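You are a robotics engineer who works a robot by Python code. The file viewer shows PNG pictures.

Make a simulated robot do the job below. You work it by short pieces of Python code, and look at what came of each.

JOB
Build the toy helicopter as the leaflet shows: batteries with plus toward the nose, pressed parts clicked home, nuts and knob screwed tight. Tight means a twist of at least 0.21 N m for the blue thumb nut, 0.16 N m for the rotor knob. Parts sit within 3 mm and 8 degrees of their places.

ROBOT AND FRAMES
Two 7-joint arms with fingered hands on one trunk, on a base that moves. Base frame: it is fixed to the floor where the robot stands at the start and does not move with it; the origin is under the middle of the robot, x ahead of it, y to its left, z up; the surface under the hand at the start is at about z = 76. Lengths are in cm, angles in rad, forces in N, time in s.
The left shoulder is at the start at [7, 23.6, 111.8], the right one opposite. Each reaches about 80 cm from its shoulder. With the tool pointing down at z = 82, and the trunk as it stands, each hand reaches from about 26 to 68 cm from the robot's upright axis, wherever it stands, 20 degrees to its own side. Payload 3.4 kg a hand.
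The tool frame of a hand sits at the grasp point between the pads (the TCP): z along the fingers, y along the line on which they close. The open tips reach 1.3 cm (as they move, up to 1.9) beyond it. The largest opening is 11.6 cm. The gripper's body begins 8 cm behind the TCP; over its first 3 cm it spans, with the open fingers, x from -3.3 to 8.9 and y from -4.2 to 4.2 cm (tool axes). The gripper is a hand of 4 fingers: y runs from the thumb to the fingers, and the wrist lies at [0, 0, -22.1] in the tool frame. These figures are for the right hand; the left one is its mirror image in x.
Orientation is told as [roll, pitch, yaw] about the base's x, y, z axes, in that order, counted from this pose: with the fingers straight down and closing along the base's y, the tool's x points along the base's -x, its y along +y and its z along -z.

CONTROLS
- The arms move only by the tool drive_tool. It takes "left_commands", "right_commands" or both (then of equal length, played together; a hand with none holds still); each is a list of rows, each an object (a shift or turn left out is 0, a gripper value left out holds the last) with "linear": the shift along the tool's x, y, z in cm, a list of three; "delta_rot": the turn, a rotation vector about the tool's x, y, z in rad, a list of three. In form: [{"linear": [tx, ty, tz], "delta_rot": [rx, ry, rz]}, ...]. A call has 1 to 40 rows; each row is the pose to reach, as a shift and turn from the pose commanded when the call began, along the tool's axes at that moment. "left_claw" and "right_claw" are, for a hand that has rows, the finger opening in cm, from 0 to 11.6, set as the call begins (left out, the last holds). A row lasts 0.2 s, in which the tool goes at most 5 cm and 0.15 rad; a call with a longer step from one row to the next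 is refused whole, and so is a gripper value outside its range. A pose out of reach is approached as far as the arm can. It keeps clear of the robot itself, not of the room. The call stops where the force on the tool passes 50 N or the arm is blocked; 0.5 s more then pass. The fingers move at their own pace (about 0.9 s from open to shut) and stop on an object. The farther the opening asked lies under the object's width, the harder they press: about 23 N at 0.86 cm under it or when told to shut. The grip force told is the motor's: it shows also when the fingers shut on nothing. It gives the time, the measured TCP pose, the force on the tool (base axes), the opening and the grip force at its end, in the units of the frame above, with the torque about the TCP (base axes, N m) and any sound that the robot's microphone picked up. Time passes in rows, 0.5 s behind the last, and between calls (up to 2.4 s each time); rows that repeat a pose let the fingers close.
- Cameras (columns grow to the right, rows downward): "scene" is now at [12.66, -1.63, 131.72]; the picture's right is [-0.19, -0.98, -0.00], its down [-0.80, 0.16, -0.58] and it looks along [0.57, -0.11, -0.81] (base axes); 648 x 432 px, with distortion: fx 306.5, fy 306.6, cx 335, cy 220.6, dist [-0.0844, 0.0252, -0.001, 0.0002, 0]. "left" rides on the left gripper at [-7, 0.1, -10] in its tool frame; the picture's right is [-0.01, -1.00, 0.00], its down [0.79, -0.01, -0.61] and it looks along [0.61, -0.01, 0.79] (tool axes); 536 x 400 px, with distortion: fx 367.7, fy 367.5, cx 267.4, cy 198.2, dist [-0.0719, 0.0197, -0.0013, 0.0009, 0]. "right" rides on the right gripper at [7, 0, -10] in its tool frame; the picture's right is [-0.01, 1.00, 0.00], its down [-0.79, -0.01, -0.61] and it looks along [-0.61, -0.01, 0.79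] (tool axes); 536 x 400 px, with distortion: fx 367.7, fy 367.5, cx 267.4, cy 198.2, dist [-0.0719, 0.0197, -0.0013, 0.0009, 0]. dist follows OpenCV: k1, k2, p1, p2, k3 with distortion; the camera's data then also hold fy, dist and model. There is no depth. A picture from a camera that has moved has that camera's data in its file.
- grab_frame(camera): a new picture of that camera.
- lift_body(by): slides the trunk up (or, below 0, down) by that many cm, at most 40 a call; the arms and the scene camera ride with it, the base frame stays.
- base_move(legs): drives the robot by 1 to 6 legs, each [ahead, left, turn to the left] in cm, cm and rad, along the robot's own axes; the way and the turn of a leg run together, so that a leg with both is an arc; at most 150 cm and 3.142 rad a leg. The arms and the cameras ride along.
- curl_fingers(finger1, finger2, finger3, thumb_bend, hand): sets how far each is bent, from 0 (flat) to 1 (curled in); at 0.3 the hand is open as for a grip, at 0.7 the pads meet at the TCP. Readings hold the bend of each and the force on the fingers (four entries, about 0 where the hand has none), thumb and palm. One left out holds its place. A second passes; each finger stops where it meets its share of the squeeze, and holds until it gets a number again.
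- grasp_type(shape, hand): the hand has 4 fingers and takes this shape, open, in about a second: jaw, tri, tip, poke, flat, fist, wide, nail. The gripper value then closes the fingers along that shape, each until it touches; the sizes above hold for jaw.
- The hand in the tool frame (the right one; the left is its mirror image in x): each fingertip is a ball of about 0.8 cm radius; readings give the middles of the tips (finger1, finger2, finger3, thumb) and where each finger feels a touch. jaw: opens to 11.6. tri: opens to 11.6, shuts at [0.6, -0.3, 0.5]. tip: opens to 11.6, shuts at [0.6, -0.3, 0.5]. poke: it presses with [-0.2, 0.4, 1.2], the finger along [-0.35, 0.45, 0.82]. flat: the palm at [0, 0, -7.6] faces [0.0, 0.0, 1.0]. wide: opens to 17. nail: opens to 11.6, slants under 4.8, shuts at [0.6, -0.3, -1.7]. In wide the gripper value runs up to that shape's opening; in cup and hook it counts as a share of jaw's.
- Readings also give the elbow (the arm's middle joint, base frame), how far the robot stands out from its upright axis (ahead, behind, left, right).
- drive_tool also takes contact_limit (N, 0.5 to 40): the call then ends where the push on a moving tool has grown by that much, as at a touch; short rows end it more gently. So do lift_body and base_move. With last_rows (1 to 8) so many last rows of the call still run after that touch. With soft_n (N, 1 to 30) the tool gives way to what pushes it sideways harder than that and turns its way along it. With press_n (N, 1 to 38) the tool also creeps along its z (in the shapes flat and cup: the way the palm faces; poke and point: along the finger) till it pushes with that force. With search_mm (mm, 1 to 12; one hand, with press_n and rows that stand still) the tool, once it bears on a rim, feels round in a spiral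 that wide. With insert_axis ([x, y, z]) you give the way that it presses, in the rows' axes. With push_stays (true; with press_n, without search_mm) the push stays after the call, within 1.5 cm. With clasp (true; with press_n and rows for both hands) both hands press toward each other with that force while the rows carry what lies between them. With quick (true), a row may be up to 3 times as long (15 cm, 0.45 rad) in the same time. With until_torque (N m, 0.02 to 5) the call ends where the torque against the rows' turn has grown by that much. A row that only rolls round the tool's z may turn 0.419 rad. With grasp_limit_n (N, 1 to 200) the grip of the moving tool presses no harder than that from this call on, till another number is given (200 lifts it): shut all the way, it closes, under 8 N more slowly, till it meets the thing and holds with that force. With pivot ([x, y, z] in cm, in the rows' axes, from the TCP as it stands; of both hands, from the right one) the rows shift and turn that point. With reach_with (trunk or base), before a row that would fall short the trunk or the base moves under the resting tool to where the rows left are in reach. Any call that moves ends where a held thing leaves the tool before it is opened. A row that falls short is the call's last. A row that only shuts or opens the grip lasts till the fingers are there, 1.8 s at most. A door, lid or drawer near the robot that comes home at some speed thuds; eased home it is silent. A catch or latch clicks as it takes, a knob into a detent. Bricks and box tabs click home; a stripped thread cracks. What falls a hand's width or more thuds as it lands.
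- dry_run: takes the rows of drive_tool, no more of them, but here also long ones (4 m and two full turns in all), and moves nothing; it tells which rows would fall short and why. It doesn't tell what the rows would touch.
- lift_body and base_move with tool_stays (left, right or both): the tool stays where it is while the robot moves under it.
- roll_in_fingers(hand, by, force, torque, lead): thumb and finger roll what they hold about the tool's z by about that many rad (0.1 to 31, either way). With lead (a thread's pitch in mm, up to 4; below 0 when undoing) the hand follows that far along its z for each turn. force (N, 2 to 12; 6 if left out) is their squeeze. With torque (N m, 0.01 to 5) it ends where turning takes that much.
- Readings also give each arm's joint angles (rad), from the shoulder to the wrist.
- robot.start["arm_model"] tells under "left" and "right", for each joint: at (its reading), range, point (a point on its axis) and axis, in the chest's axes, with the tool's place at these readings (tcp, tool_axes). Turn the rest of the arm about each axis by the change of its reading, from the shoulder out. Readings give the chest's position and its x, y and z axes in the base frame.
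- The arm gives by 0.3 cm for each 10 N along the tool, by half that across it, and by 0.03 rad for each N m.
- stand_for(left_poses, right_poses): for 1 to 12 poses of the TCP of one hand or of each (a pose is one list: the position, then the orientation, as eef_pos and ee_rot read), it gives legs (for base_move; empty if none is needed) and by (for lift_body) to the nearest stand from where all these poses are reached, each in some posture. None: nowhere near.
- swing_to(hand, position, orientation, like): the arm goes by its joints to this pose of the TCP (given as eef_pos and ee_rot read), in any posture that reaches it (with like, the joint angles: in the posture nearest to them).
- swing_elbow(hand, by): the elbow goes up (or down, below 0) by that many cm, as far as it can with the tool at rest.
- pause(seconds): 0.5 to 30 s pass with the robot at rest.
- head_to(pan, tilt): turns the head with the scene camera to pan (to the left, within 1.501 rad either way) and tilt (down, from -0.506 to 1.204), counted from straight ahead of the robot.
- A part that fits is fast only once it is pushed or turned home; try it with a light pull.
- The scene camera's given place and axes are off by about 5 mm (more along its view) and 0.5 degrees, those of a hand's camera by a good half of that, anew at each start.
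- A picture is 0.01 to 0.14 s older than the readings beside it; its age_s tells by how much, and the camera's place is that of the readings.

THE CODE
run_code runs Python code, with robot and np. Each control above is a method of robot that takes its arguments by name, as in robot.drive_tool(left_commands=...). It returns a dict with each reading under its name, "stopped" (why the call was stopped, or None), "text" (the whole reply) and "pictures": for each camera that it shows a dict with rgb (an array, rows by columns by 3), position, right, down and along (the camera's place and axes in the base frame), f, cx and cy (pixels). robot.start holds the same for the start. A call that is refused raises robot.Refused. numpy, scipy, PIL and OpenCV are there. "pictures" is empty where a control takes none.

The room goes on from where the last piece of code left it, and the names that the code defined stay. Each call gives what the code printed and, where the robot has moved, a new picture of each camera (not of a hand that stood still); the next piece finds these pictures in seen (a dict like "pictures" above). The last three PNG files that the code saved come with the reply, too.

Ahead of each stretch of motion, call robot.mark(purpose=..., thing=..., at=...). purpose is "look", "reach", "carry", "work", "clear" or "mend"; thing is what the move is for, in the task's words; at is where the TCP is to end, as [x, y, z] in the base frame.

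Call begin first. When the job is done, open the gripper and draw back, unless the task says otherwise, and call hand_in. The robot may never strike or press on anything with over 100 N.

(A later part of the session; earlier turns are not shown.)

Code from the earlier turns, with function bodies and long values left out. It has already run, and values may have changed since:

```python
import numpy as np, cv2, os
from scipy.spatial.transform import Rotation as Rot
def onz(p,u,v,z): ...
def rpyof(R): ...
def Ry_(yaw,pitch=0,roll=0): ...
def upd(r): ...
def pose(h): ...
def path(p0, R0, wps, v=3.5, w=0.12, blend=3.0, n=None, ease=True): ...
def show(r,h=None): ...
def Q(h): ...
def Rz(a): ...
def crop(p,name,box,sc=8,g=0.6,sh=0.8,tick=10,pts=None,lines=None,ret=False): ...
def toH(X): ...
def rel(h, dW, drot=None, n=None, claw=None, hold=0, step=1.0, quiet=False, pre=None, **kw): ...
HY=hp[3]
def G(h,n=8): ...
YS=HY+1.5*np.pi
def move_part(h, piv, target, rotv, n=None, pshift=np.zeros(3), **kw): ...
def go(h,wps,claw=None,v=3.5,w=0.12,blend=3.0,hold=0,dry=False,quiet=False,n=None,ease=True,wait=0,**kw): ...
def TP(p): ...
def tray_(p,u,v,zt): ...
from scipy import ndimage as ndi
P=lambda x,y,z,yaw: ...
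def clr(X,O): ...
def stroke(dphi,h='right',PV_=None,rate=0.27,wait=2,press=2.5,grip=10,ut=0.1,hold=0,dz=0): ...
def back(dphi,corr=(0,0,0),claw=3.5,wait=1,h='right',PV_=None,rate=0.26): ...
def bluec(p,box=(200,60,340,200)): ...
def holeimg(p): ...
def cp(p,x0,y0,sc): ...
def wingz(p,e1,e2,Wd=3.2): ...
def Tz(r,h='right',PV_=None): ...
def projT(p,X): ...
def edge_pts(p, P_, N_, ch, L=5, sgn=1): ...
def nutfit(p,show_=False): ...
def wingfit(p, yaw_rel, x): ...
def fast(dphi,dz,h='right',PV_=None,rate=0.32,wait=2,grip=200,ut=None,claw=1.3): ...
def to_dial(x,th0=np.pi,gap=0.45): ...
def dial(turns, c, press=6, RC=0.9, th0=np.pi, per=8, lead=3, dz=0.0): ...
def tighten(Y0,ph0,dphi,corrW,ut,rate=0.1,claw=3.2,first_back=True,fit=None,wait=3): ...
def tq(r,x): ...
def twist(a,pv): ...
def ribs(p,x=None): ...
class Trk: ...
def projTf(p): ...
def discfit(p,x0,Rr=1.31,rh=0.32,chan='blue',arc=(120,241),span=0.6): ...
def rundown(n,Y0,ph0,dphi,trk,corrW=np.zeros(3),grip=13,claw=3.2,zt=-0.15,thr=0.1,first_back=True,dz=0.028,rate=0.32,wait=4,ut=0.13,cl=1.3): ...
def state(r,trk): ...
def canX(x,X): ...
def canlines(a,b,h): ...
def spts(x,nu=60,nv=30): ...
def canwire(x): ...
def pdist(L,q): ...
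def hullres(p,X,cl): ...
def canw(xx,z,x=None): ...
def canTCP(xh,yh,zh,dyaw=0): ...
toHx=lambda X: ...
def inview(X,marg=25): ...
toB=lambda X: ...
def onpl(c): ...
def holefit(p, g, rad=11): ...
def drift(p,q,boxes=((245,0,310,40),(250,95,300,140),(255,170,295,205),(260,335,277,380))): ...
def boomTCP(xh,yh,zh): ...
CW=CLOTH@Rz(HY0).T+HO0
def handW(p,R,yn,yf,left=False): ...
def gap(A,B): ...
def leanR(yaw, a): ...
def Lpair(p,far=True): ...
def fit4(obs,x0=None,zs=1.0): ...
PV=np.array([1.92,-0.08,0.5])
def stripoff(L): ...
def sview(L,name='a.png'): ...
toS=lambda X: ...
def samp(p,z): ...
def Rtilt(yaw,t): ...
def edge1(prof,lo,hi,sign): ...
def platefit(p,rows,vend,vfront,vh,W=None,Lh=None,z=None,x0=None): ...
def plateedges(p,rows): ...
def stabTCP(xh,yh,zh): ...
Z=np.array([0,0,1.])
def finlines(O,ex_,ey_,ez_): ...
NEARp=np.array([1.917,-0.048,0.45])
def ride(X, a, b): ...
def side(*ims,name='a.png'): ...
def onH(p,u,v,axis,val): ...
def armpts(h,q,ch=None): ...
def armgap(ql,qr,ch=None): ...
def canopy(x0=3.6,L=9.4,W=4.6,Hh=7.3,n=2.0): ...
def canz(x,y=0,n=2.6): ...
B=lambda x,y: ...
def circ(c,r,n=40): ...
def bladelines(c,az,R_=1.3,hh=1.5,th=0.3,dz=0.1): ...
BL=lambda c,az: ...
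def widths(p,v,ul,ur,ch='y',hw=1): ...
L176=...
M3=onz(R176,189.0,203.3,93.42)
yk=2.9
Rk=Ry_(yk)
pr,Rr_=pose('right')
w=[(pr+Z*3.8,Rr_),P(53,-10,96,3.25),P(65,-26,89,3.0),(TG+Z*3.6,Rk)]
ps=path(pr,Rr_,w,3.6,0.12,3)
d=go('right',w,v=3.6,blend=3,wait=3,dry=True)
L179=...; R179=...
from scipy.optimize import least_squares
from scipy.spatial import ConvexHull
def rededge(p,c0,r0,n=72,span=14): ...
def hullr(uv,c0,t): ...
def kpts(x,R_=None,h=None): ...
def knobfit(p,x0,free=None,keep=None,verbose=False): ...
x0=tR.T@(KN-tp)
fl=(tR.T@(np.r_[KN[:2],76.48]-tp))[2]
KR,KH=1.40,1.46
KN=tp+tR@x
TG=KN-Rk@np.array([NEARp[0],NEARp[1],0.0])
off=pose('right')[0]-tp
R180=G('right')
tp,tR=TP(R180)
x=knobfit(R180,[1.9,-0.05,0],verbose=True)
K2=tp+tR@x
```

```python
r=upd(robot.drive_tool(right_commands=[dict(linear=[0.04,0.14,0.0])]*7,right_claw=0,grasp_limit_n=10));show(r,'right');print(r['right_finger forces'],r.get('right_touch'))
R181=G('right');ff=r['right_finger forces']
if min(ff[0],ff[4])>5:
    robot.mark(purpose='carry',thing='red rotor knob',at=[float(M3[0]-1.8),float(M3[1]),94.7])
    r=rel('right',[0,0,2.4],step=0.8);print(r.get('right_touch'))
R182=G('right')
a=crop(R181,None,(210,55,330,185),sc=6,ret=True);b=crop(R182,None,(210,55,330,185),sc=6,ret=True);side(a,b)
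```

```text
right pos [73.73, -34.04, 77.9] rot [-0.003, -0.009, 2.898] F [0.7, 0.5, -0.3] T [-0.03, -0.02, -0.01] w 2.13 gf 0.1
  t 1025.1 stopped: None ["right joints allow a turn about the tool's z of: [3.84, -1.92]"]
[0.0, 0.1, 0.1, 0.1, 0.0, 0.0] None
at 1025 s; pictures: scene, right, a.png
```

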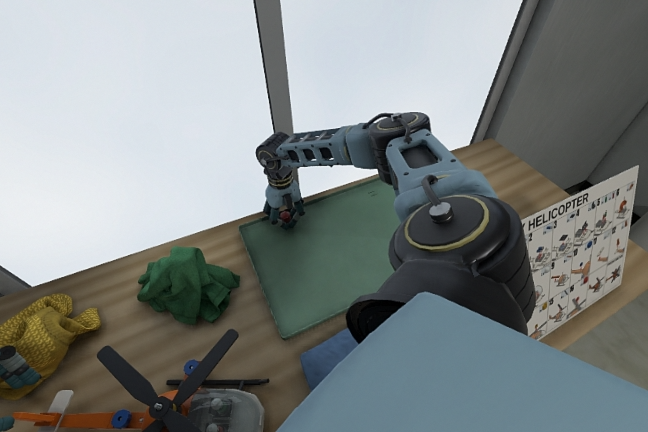

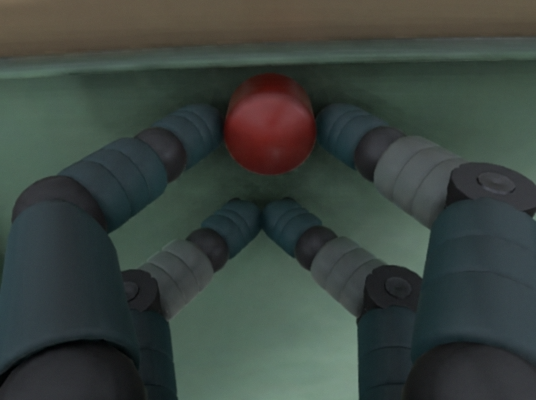

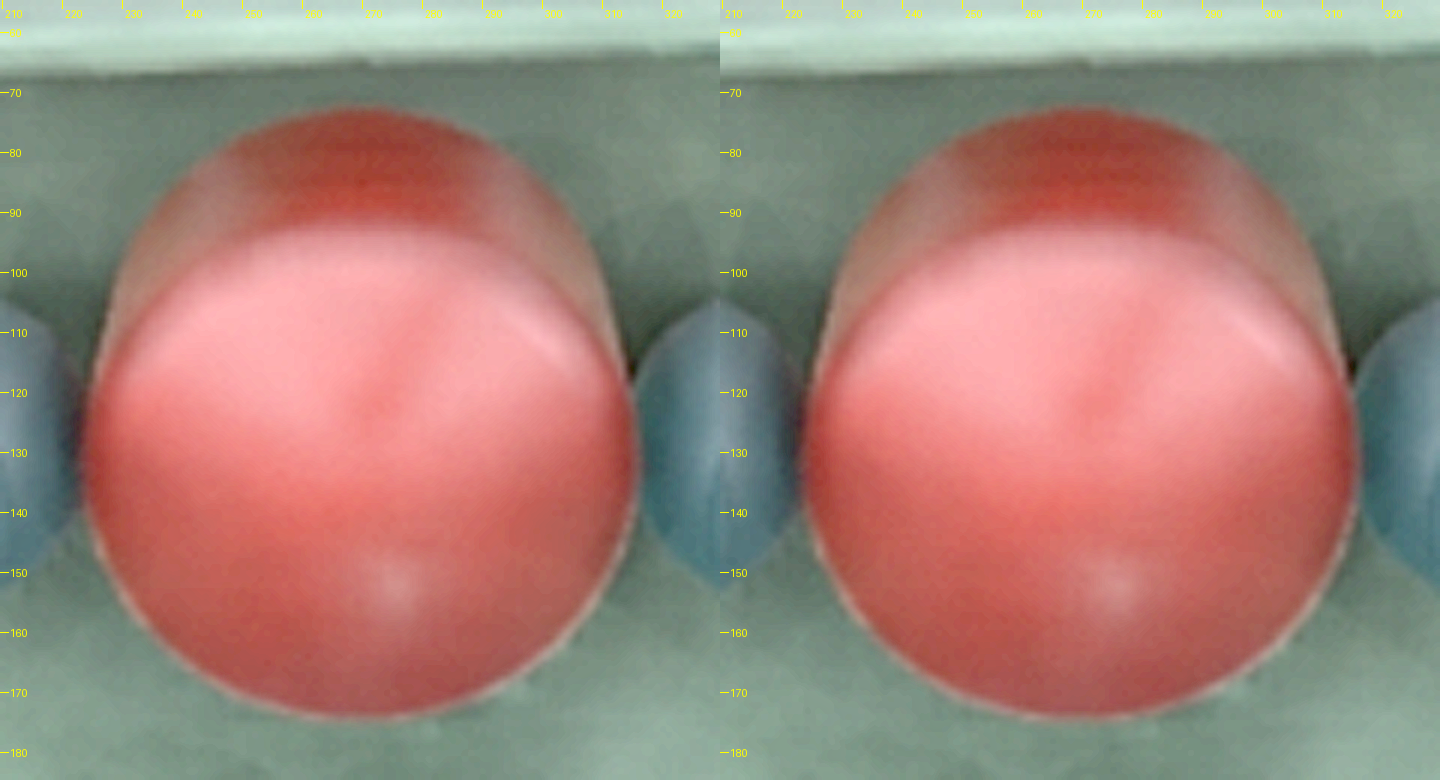

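```python
print(knobfit(R181,[1.9,-0.05,0],verbose=True))
r=upd(robot.drive_tool(right_commands=[dict(linear=[0,0,0])]*3));show(r,'right');print(r['right_finger forces'],r.get('right_touch'))
R181b=G('right');ff=r['right_finger forces']
if min(ff[0],ff[4])>5:
    robot.mark(purpose='carry',thing='red rotor knob',at=[float(M3[0]-1.8),float(M3[1]),94.7])
    r=rel('right',[0,0,2.4],step=0.8);print(r.get('right_touch'))
R182=G('right')
a=crop(R181b,None,(210,55,330,185),sc=6,ret=True);b=crop(R182,None,(210,55,330,185),sc=6,ret=True);side(a,b)
```

```text
res 0.37
[ 1.955 -0.066 -0.158]
right pos [73.74, -34.04, 77.89] rot [-0.003, -0.009, 2.898] F [0.0, 0.9, -0.6] T [-0.03, -0.01, 0.04] w 1.47 gf 9.8
  t 1026.4 stopped: None ["right joints allow a turn about the tool's z of: [3.84, -1.92]"]
[8.8, 0.1, 0.0, 0.0, 8.9, 0.1] [[1.78, 1.47, 0.24], None, None, [1.99, -1.44, 0.31]]
right pos [73.66, -34.01, 80.32] rot [-0.003, -0.009, 2.898] F [0.1, -0.3, -0.3] T [0.0, 0.0, -0.01] w 1.47 gf 10.0
  t 1027.6 stopped: None ["right joints allow a turn about the tool's z of: [3.84, -2.094]"]
  tips [[1.82, 1.93, 0.33], [-1.9, 0.41, 0.44], [-1.89, -0.52, 0.5], [1.9, -1.9, 0.34]] ff [8.8, 0.1, 0.0, 0.1, 9.0, 0.1]
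[[1.77, 1.51, 0.31], None, None, [2.0, -1.37, 0.24]]
at 1028 s; pictures: scene, right, a.png
```

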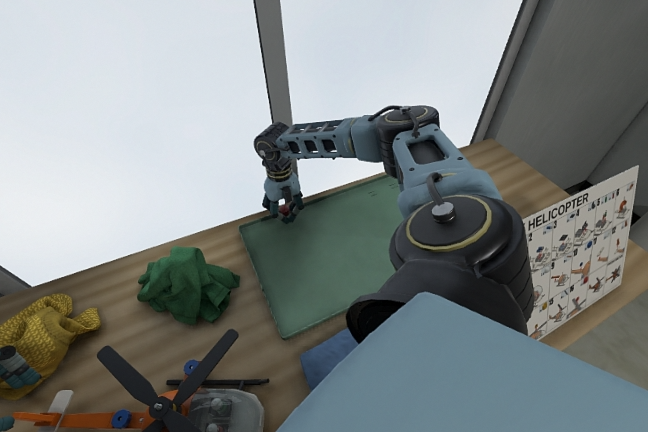

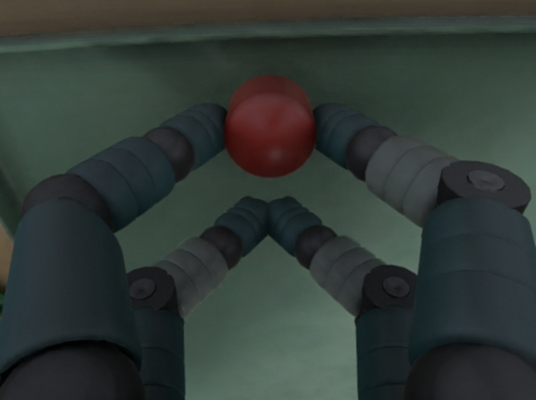

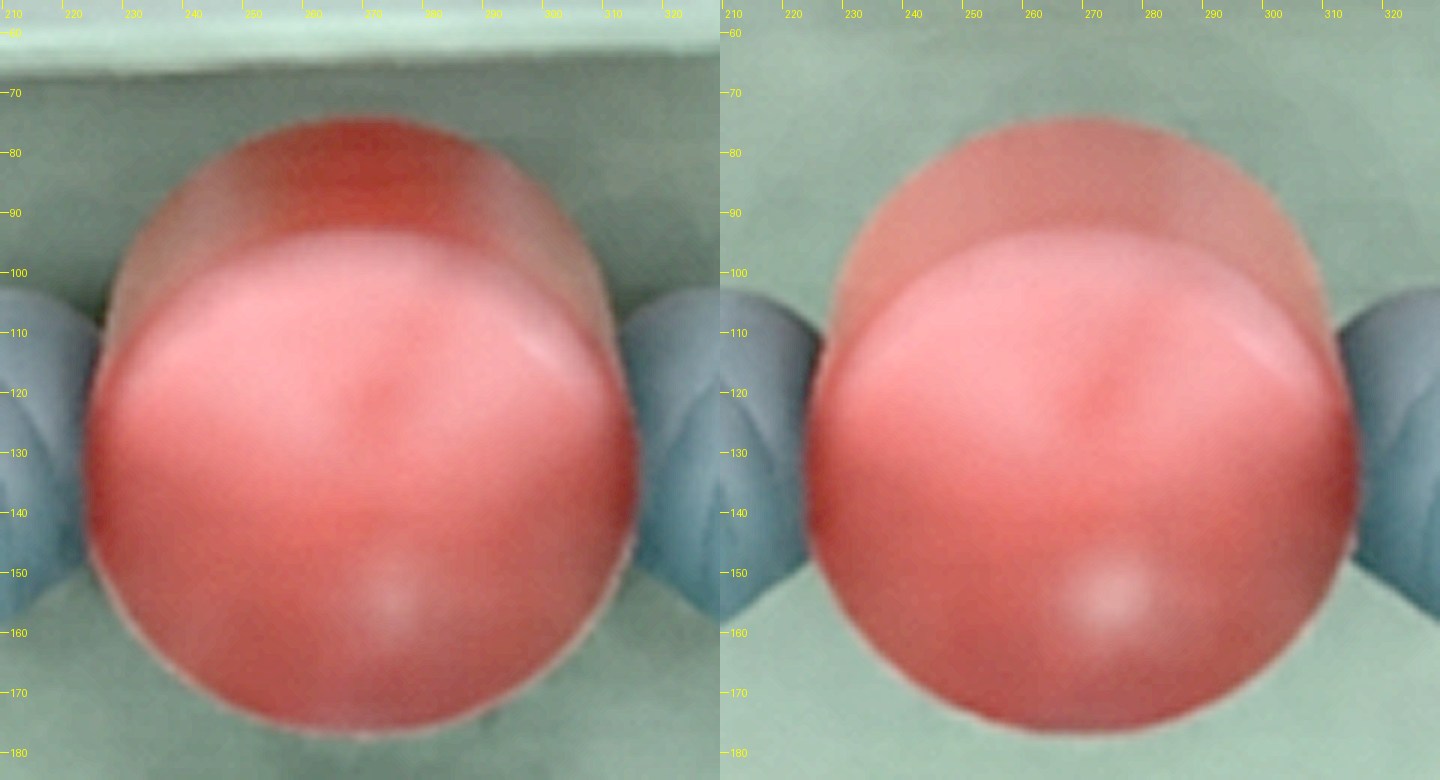

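```python
keepK=lambda t:(np.abs(np.sin(t))>0.55)
xk=knobfit(R182,[1.9,-0.05,-0.1],verbose=True);print(xk)
Y0k=YS+np.pi;R0k=Ry_(Y0k);hv=M3-R0k@np.array([3.0,-0.05,3.2]);print(hv,Y0k)
w=[P(66,-26,90,3.5),P(54,-9,97.3,4.8),(hv,R0k)]
d=go('right',w,v=2.6,w=0.11,blend=8,dry=True)
if d['text'].startswith('every row'):
    r=go('right',w,v=2.6,w=0.11,blend=8);print(r['right_finger forces'],r['right_elbow'],Q('right'))
    R183=G('right');L183=G('left')
    a=crop(R183,None,(205,10,335,190),sc=5,pts=[M3],ret=True);b=crop(L183,None,(215,230,325,340),sc=8,pts=[M3],ret=True);side(a,b)
```

```text
res 0.34
[ 1.947 -0.064 -0.273]
[46.569  3.529 96.62 ] 5.6338689810934515
27 every row is in reach
right fingertips at the last pose, as now bent (base frame): [[46.0, 6.2, 96.0], [48.2, 2.7, 95.9], [47.6, 1.9, 95.9], [43.7, 3.1, 96.0]]
right pos [46.45, 3.45, 96.37] rot [0.0, -0.009, -0.651] F [0.6, 0.2, -0.2] T [0.0, -0.02, 0.01] w 1.51 gf 10.1
  t 1034.2 stopped: None ["right joints allow a turn about the tool's z of: [5.236, -0.873]"]
[9.8, 0.1, 0.0, 0.0, 9.7, 0.0] [53.95, -25.78, 115.06] [ 1.381  0.494 -1.412  2.077 -1.695  1.717 -2.142]
at 1034 s; pictures: scene, right, a.png
```

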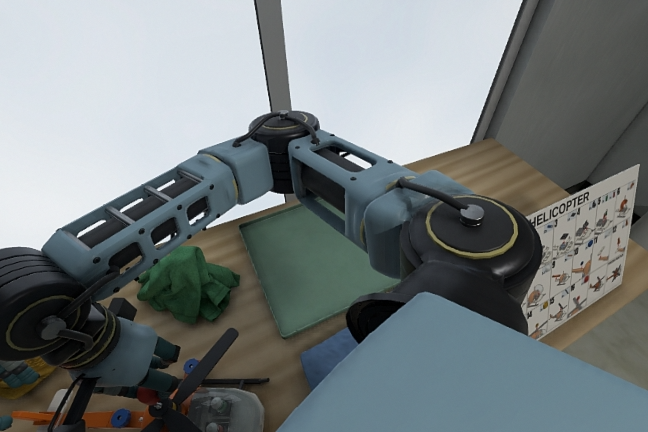

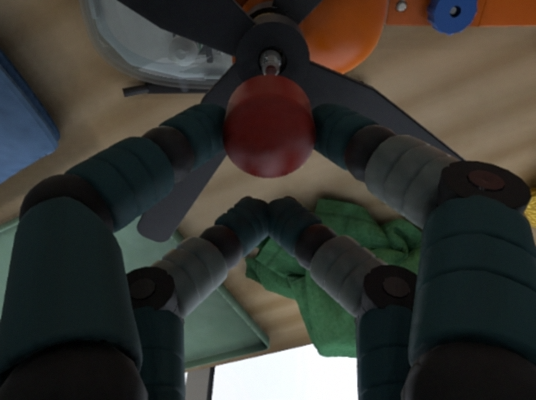

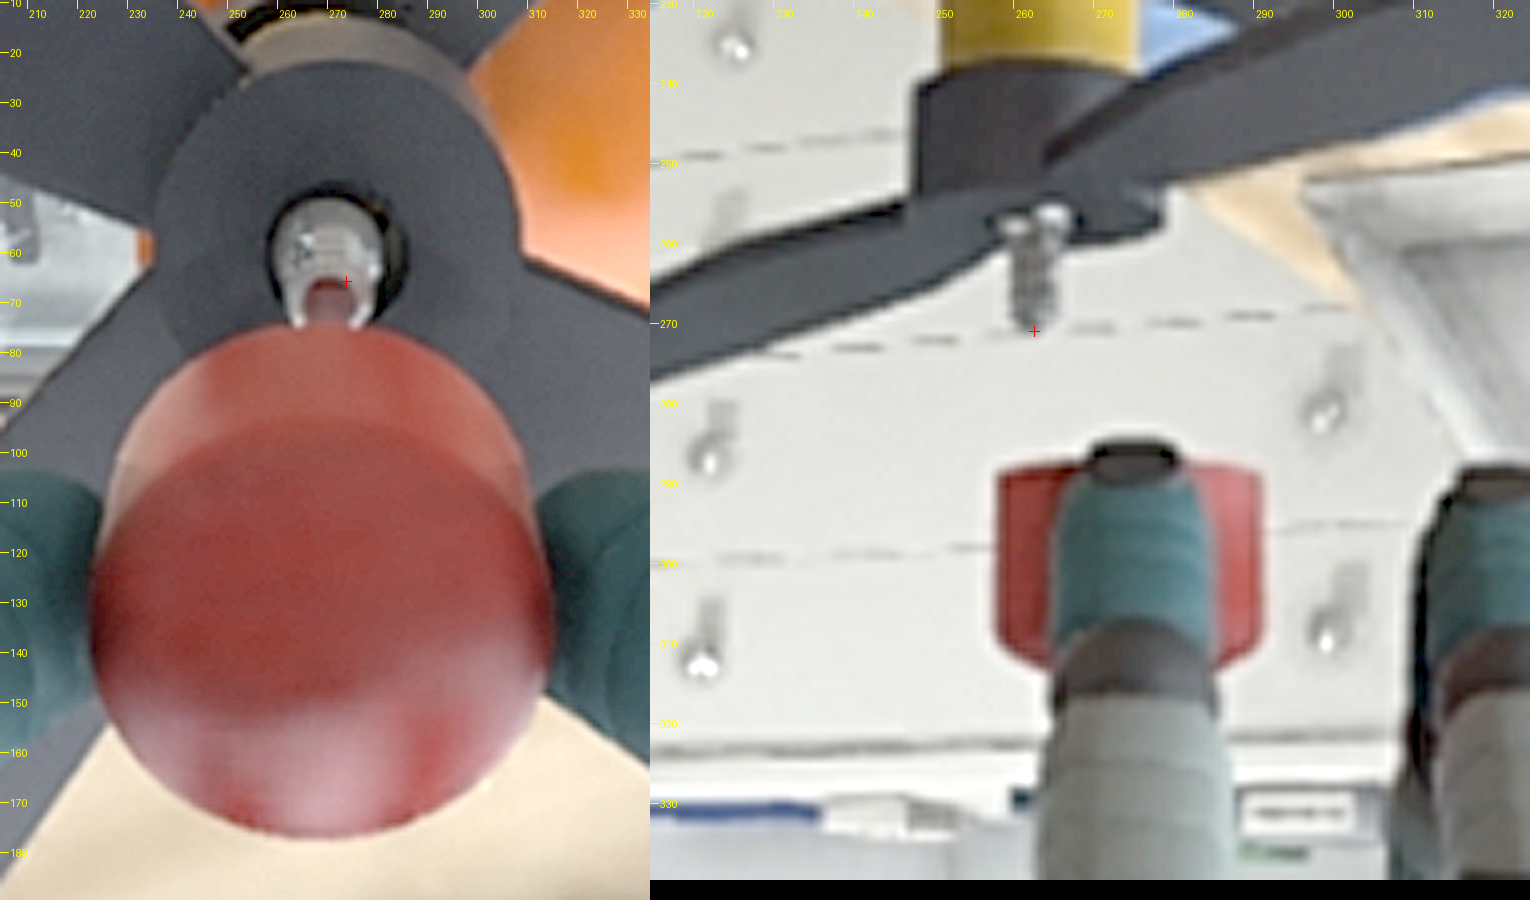

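```python
tp,tR=TP(R183);M4=onz(R183,270.6,69.8,93.42);kb_T=tray_(R183,269.0,134,-0.05)+[0,0,1.5];kb=tp+tR@kb_T;print(kb_T,M4-M3)
dR=(M4-kb)@Rz(HY);dL=onH(L183,262.6,270.3,0,toH(M4)[0])-onH(L183,274.5,289.3,0,toH(kb)[0]);print(dR,dL)
dH=np.array([dR[0],dL[1]+0.02,dL[2]+0.3]);dr=Rot.from_matrix(R0k@tR.T).as_rotvec();print(dH,dr)
o_=pose('right')[0]-tp
r=move_part('right',kb+o_,kb+o_+Rz(HY)@dH,dr,n=4)
R184=G('right');L184=G('left');tp,tR=TP(R184);kb=tp+tR@kb_T;print((kb-M4)@Rz(HY),rpyof(tR))
a=crop(R184,None,(205,10,335,190),sc=5,pts=[M4],ret=True);b=crop(L184,None,(215,230,325,340),sc=8,pts=[M4],ret=True);side(a,b)
```

```text
[ 1.931 -0.082  1.45 ] [ 0.038 -0.179  0.   ]
[-0.079 -0.968 -1.507] [-0.079 -1.001 -1.561]
[-0.079 -0.981 -1.261] [0.006 0.008 0.   ]
right pos [45.71, 4.05, 95.19] rot [0.0, -0.002, -0.65] F [-0.1, 0.1, -1.1] T [0.01, -0.03, -0.03] w 1.51 gf 10.4
  t 1035.3 stopped: None ["right joints allow a turn about the tool's z of: [5.236, -0.873]"]
[-0.071 -0.119  0.22 ] [-0.001 -0.003 -0.652]
at 1035 s; pictures: scene, right, a.png
```

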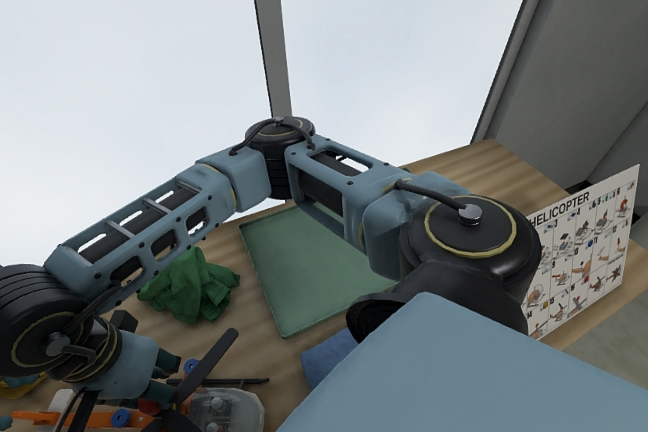

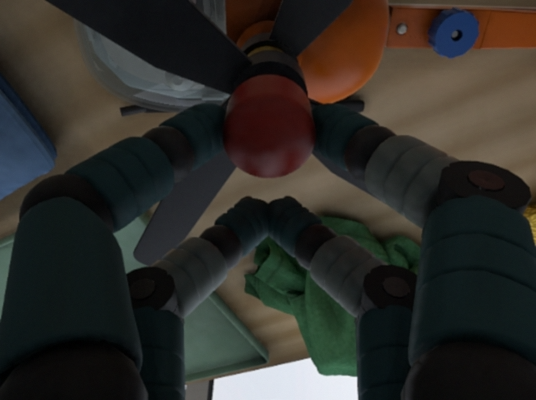

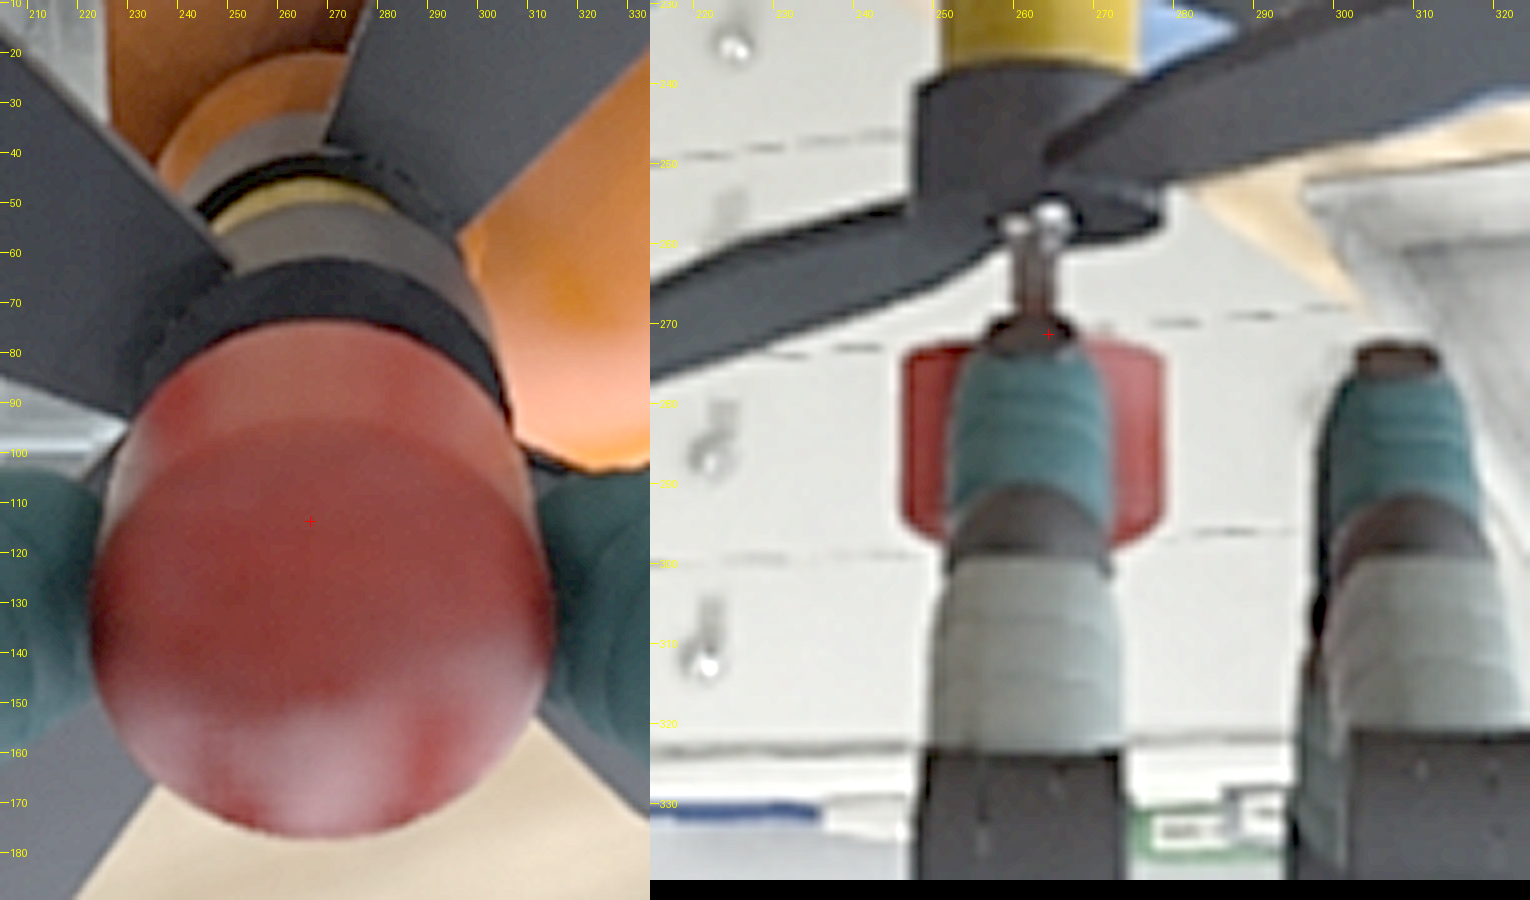

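```python
r=rel('right',[0,0,-1.2],n=8,contact_limit=3.5);print(r.get('right_touch'))
R185=G('right');L185=G('left');tp,tR=TP(R185);kb=tp+tR@kb_T;print((kb-M4)@Rz(HY),rpyof(tR))
a=crop(R185,None,(205,10,335,190),sc=5,ret=True);b=crop(L185,None,(215,230,325,340),sc=8,ret=True);side(a,b)
```

```text
right pos [45.74, 4.05, 94.13] rot [0.0, 0.0, -0.65] F [-0.2, 0.8, -0.6] T [0.03, -0.03, 0.02] w 1.41 gf 10.1
  t 1037.7 stopped: stopped in row 8 (right hand): the force on the tool changed by as much as was asked; the commanded pose now lies on the row's line, as far along as the tool got ["right joints allow a turn about the tool's z of: [5.236, -0.873]", "stopped in row 8 (right hand): the force on the tool changed by as much as was asked; the commanded pose now lies on the row's line, as far along as the tool got"]
  tips [[1.92, 1.61, 0.36], [-1.9, 0.31, 0.46], [-1.85, -0.47, 0.24], [1.87, -1.91, 0.32]] ff [8.6, 0.1, 0.0, 0.0, 8.4, 0.1]
[[1.75, 1.32, 0.31], None, None, [1.91, -1.38, 0.38]]
[-0.06  -0.097 -0.73 ] [ 0.001 -0.001 -0.651]
at 1038 s; pictures: scene, right, a.png
```

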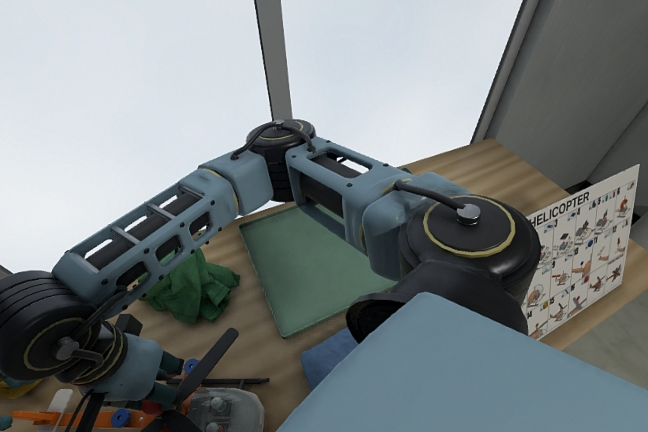

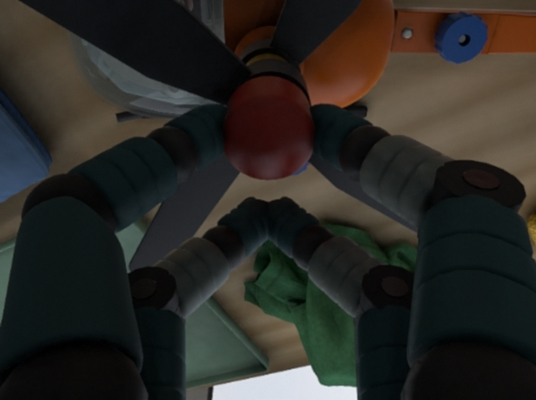

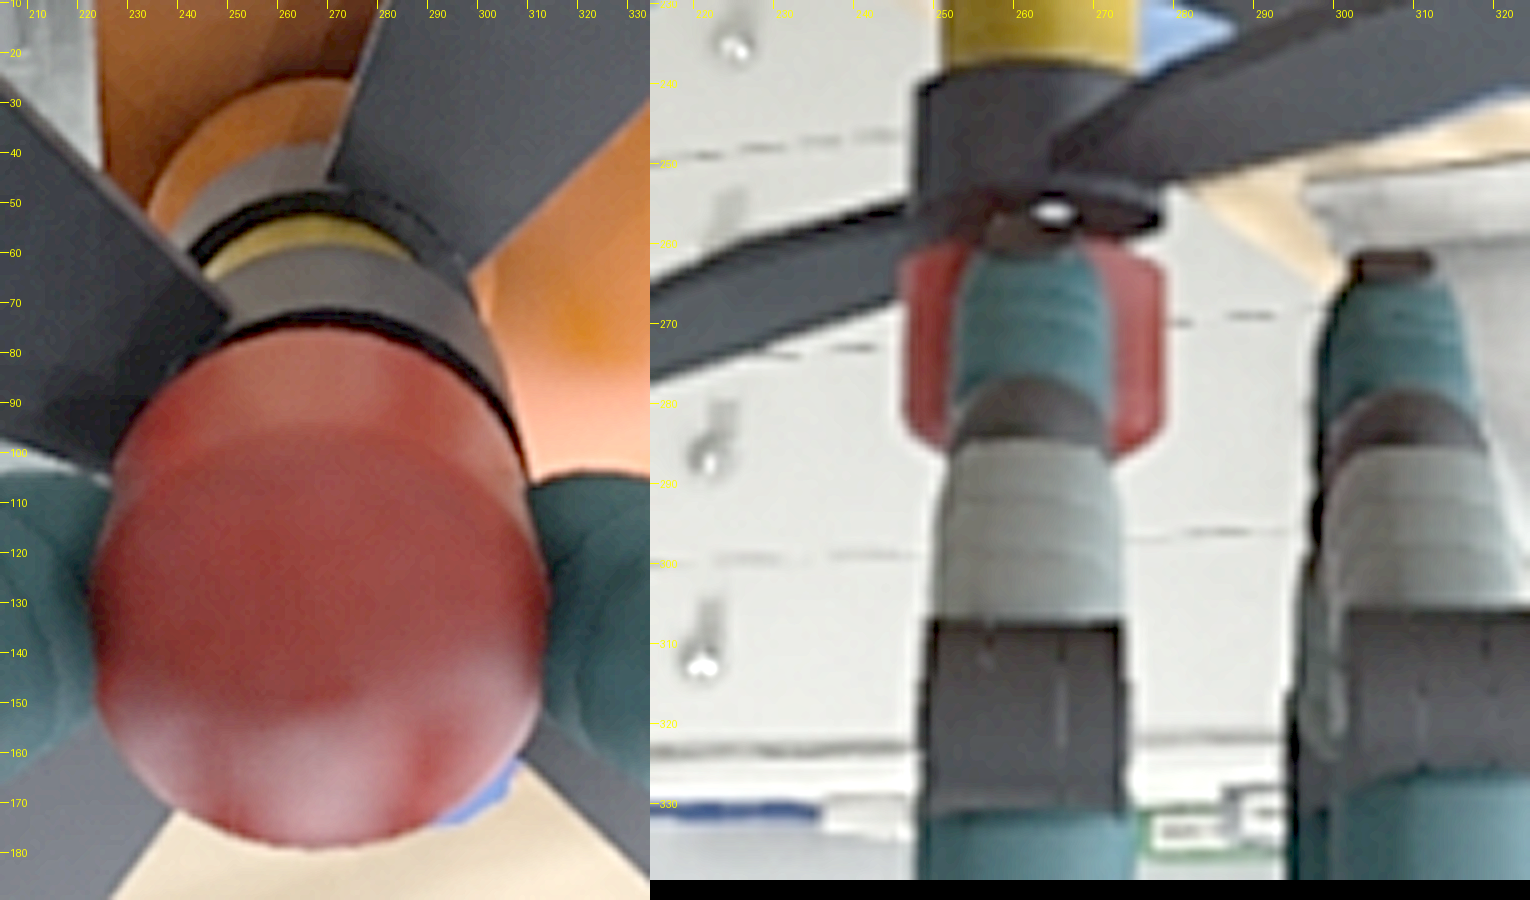

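```python
print(PV,tray_(R185,268.2,135.5,-0.05))
robot.mark(purpose='work',thing='screw the red rotor knob on',at=[float(M4[0]+1.5),float(M4[1]-1.1),93.9])
PK=np.array([PV[0],PV[1]-0.02,PV[2]])
def kleft(p):
    im=p['rgb'].astype(np.float32);f=(im[...,0]-im[...,1])/(im[...,0]+im[...,1]+10);m=f[250:305,235:295]>0.2
    lab,n=ndi.label(m);ys,xs=np.nonzero(m);return xs.min()+235,xs.max()+235,ys.min()+250,ys.max()+250
r=stroke(4.7,PV_=PK,rate=0.148,wait=3,press=4.5,grip=14,ut=0.15);show(r,'right');print('Tz',Tz(r,PV_=PK),r['right_finger forces'],r.get('right_touch'))
R186=G('right');L186=G('left')
a=crop(R186,None,(205,10,335,190),sc=5,ret=True);b=crop(L186,None,(215,230,325,340),sc=8,ret=True);side(a,b)
```

```text
[ 1.92 -0.08  0.5 ] [ 1.881 -0.107 -0.05 ]
right pos [45.24, 6.67, 93.98] rot [0.0, -0.004, 0.942] F [0.9, -1.8, 4.4] T [-0.1, 0.04, 0.1] w 1.39 gf 14.3
  t 1045.2 stopped: None ["right joints allow a turn about the tool's z of: [0.524, -5.585]"]
Tz 0.06666020197821226 [11.7, 0.0, 0.0, 0.1, 13.1, 0.1] [[1.79, 1.28, 0.29], None, None, [2.0, -1.54, 0.21]]
at 1045 s; pictures: scene, right, a.png
```

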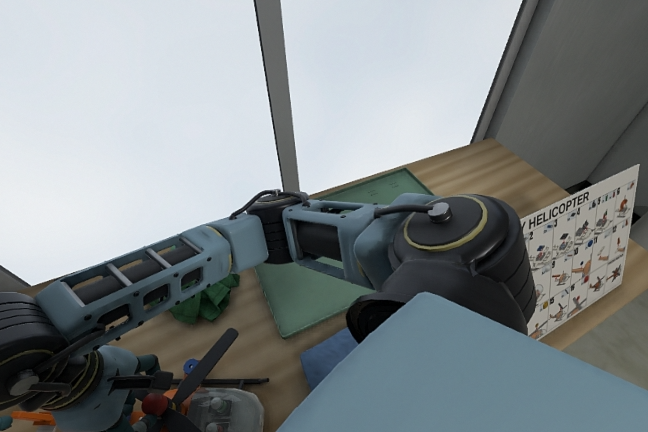

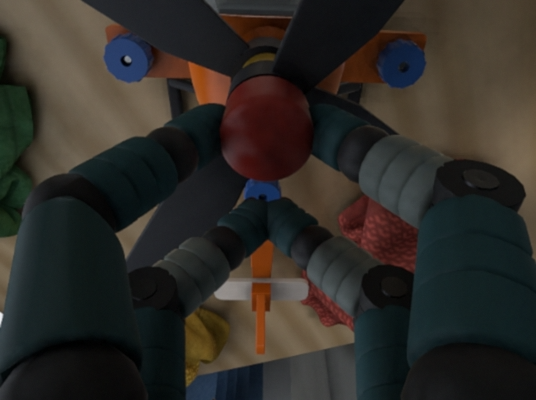

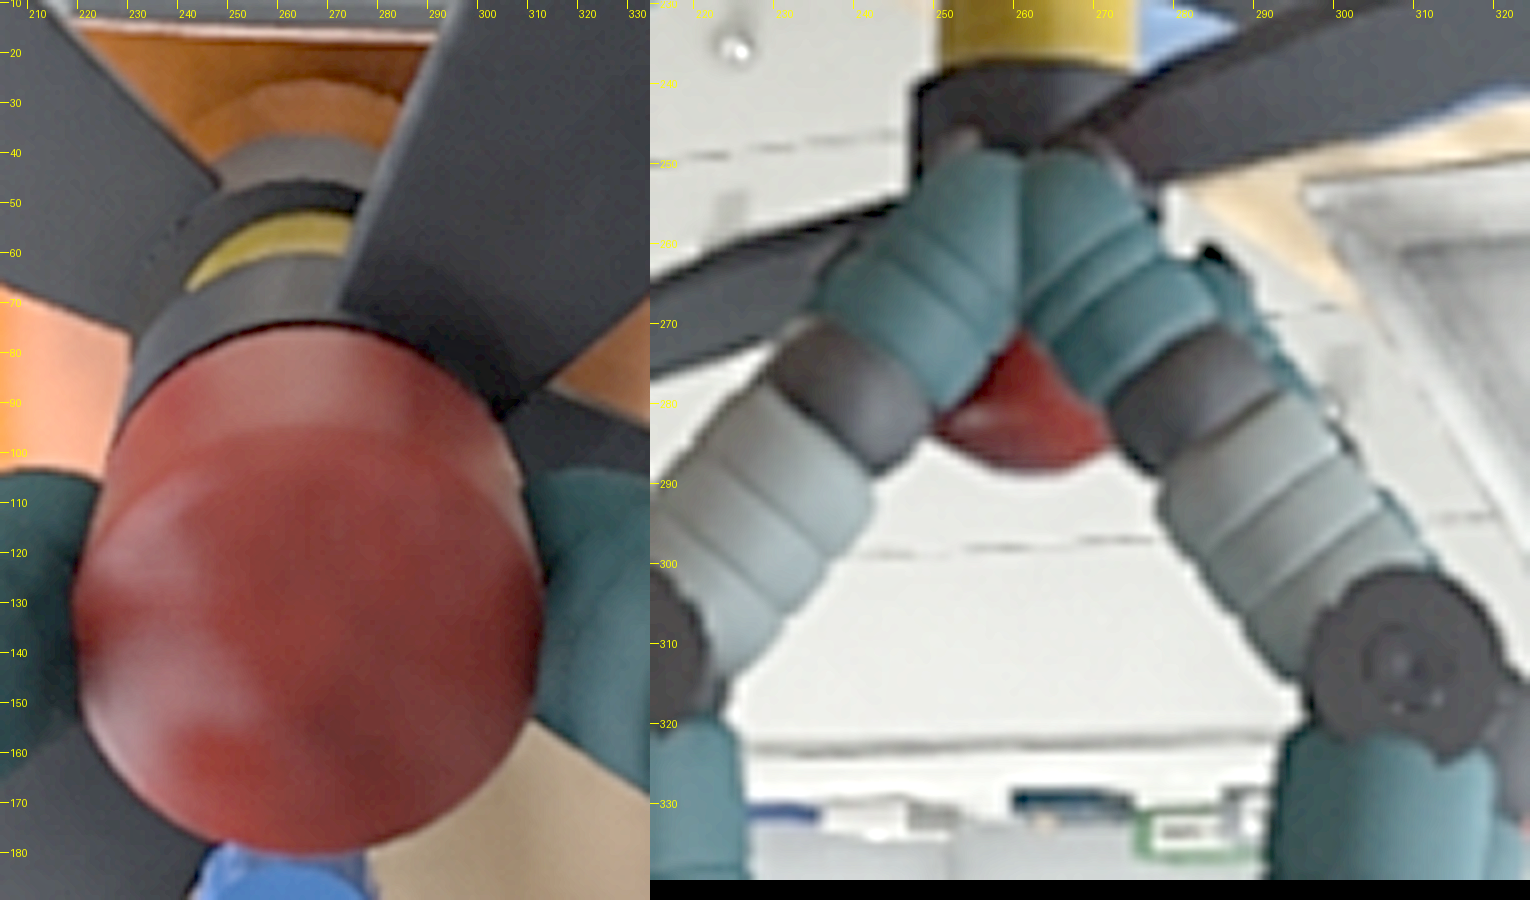

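```python
def backK(target=Y0k,corrW=np.zeros(3),rate=0.36):
    p_,R_=pose('right');dphi=(target-rpyof(R_)[2])%(2*np.pi)
    r=back(dphi,corr=R_.T@corrW,claw=3.8,wait=2,PV_=PK,rate=rate);return r
r=backK(corrW=Z*0.3);show(r,'right')
R187=G('right');L187=G('left');x=knobfit(R187,[1.9,-0.08,0.1],verbose=True);tp,tR=TP(R187);print(x,tp+tR@x)
a=crop(R187,None,(205,10,335,190),sc=5,ret=True);b=crop(L187,None,(215,230,325,340),sc=8,ret=True);side(a,b)
```

```text
right pos [45.56, 4.06, 94.04] rot [0.004, 0.004, -0.652] F [0.6, -0.7, 0.0] T [-0.03, -0.01, 0.0] w 3.93 gf 0.1
  t 1050.6 stopped: None ["right joints allow a turn about the tool's z of: [5.236, -0.873]"]
res 0.89
[ 2.049 -0.108 -0.598] [44.065  5.341 94.551]
at 1051 s; pictures: scene, right, a.png
```

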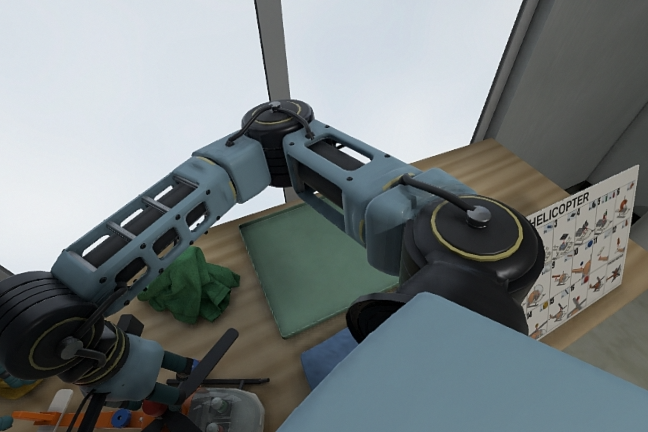

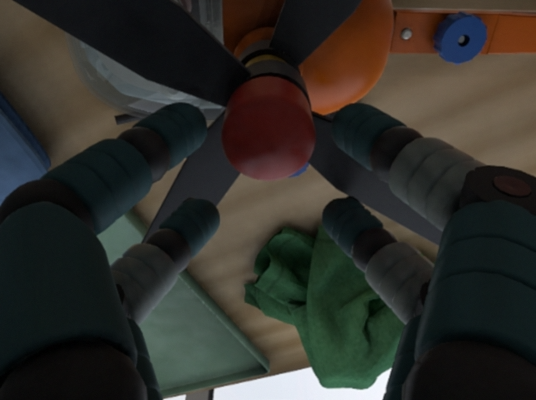

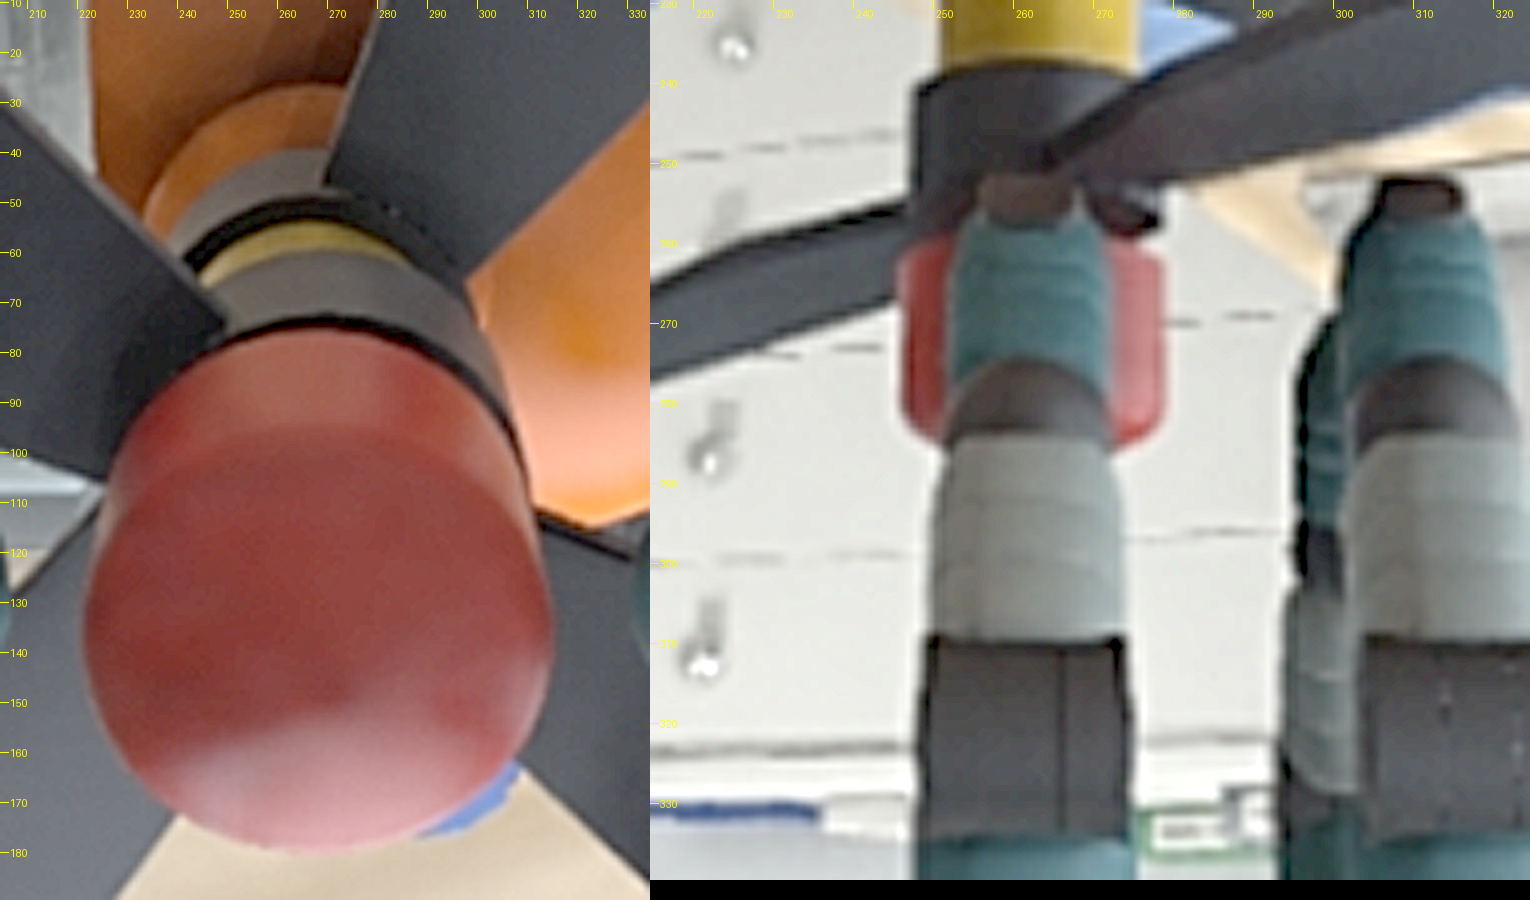

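```python
def ktop(p):
    # height of the knob's shoulders in the left picture (mean v of the dome's edge beside the finger)
    im=p['rgb'].astype(np.float32);f=ndi.gaussian_filter(im[...,1],0.5);o=[]
    for u in (248,249,250,274,275,276):
        pr=f[272:292,u];g=np.gradient(pr);i=np.argmax(g[2:-2])+2;w_=np.clip(g[i-2:i+3],0,None);o.append(272+(w_*np.arange(i-2,i+3)).sum()/w_.sum())
    return np.mean(o)
print(ktop(L184),ktop(L185),ktop(L187))
print('nail',onH(L187,262,251,0,1.6-2.9),'far nail',onH(L187,310,251.3,0,1.6-2.9),'closed',onH(L185,262,256.7,0,1.6-2.0))
print('hub top',onH(L179,277.8,256,0,1.6),'knob bottom',onH(L187,278.5,261.7,0,1.6),'knob top edge',onH(L187,278.8,281,0,1.6),'mast top',onH(L179,262.6,270.3,0,1.6),'shoulder',onH(L176,267,257.5,0,1.6))
print(tray_(R187,268.3,136,-0.15))
```

```text
286.80582860555455 285.64693485305764 284.8367517234655
nail [-1.3   -0.317 13.04 ] far nail [-1.3    3.401 13.035] closed [-0.4   -0.332 13.251]
hub top [ 1.6    1.088 12.813] knob bottom [ 1.6    1.047 13.158] knob top edge [ 1.6    1.066 14.793] mast top [ 1.6   -0.186 14.051] shoulder [ 1.6    0.163 12.877]
[ 1.916 -0.104 -0.15 ]
at 1051 s; pictures: none, as the robot has not moved
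```

```python
PK=np.array([1.92,-0.1,0.5])
def backK(target=Y0k,corrW=np.zeros(3),rate=0.36,claw=3.5):
    p_,R_=pose('right');dphi=(target-rpyof(R_)[2])%(2*np.pi)
    return back(dphi,corr=R_.T@corrW,claw=claw,wait=2,PV_=PK,rate=rate)
def kcheck():
    pr_=G('right',4);pl_=G('left',4)
    im=pr_['rgb'].astype(np.float32);f=ndi.gaussian_filter((im[...,0]-im[...,1])/(im[...,0]+im[...,1]+10),0.7)
    def edge(pr,i0,s):
        g=s*np.gradient(pr);i=i0-7+np.argmax(g[i0-7:i0+8]);w_=np.clip(g[i-2:i+3],0,None);return (w_*np.arange(i-2,i+3)).sum()/w_.sum()
    ul=edge(f[133:138].mean(0),222,1);ur=edge(f[133:138].mean(0),315,-1);vt=edge(f[:,264:273].mean(1),75,1)
    print(' knob in right pic: u %.1f width %.1f near-edge v %.1f'%((ul+ur)/2,ur-ul,vt),' left: top %.2f'%ktop(pl_),'nail z %.2f'%0)
    return pr_,pl_,((ul+ur)/2,ur-ul,vt)
print(kcheck()[2])
r=fast(4.7,0.06,PV_=PK,rate=0.295,wait=5,grip=13,ut=0.13,claw=1.5);show(r,'right');print('Tz',Tz(r,PV_=PK),r['right_finger forces'],r.get('right_touch'))
if not r['stopped'] and Tz(r,PV_=PK)<0.12:
    r=backK(corrW=Z*0.08);show(r,'right')
R188,L188,k=kcheck()
a=crop(R188,None,(205,10,335,190),sc=5,ret=True);b=crop(L188,None,(215,230,325,340),sc=8,ret=True);side(a,b)
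```

```text
knob in right pic: u 268.2 width 94.0 near-edge v 73.5  left: top 284.84 nail z 0.00
(np.float64(268.2006378953039), np.float64(94.0304536440413), np.float64(73.48414181039496))
right pos [45.12, 6.79, 93.98] rot [0.005, 0.0, 0.924] F [0.1, -2.6, -0.5] T [0.01, -0.03, 0.07] w 2.0 gf 12.8
  t 1055.8 stopped: None ["right joints allow a turn about the tool's z of: [0.524, -5.585]"]
Tz 0.04034856474246402 [11.5, 0.1, 0.0, 0.0, 12.7, 0.0] [[1.8, 1.25, 0.33], None, None, [1.89, -1.43, 0.33]]
right pos [45.65, 4.13, 94.08] rot [0.002, 0.002, -0.647] F [0.6, -1.1, -0.9] T [0.01, 0.03, 0.02] w 3.59 gf 0.0
  t 1060.4 stopped: None ["right joints allow a turn about the tool's z of: [5.236, -0.873]"]
 knob in right pic: u 266.1 width 94.0 near-edge v 68.9  left: top 283.89 nail z 0.00
at 1060 s; pictures: scene, right, a.png
```

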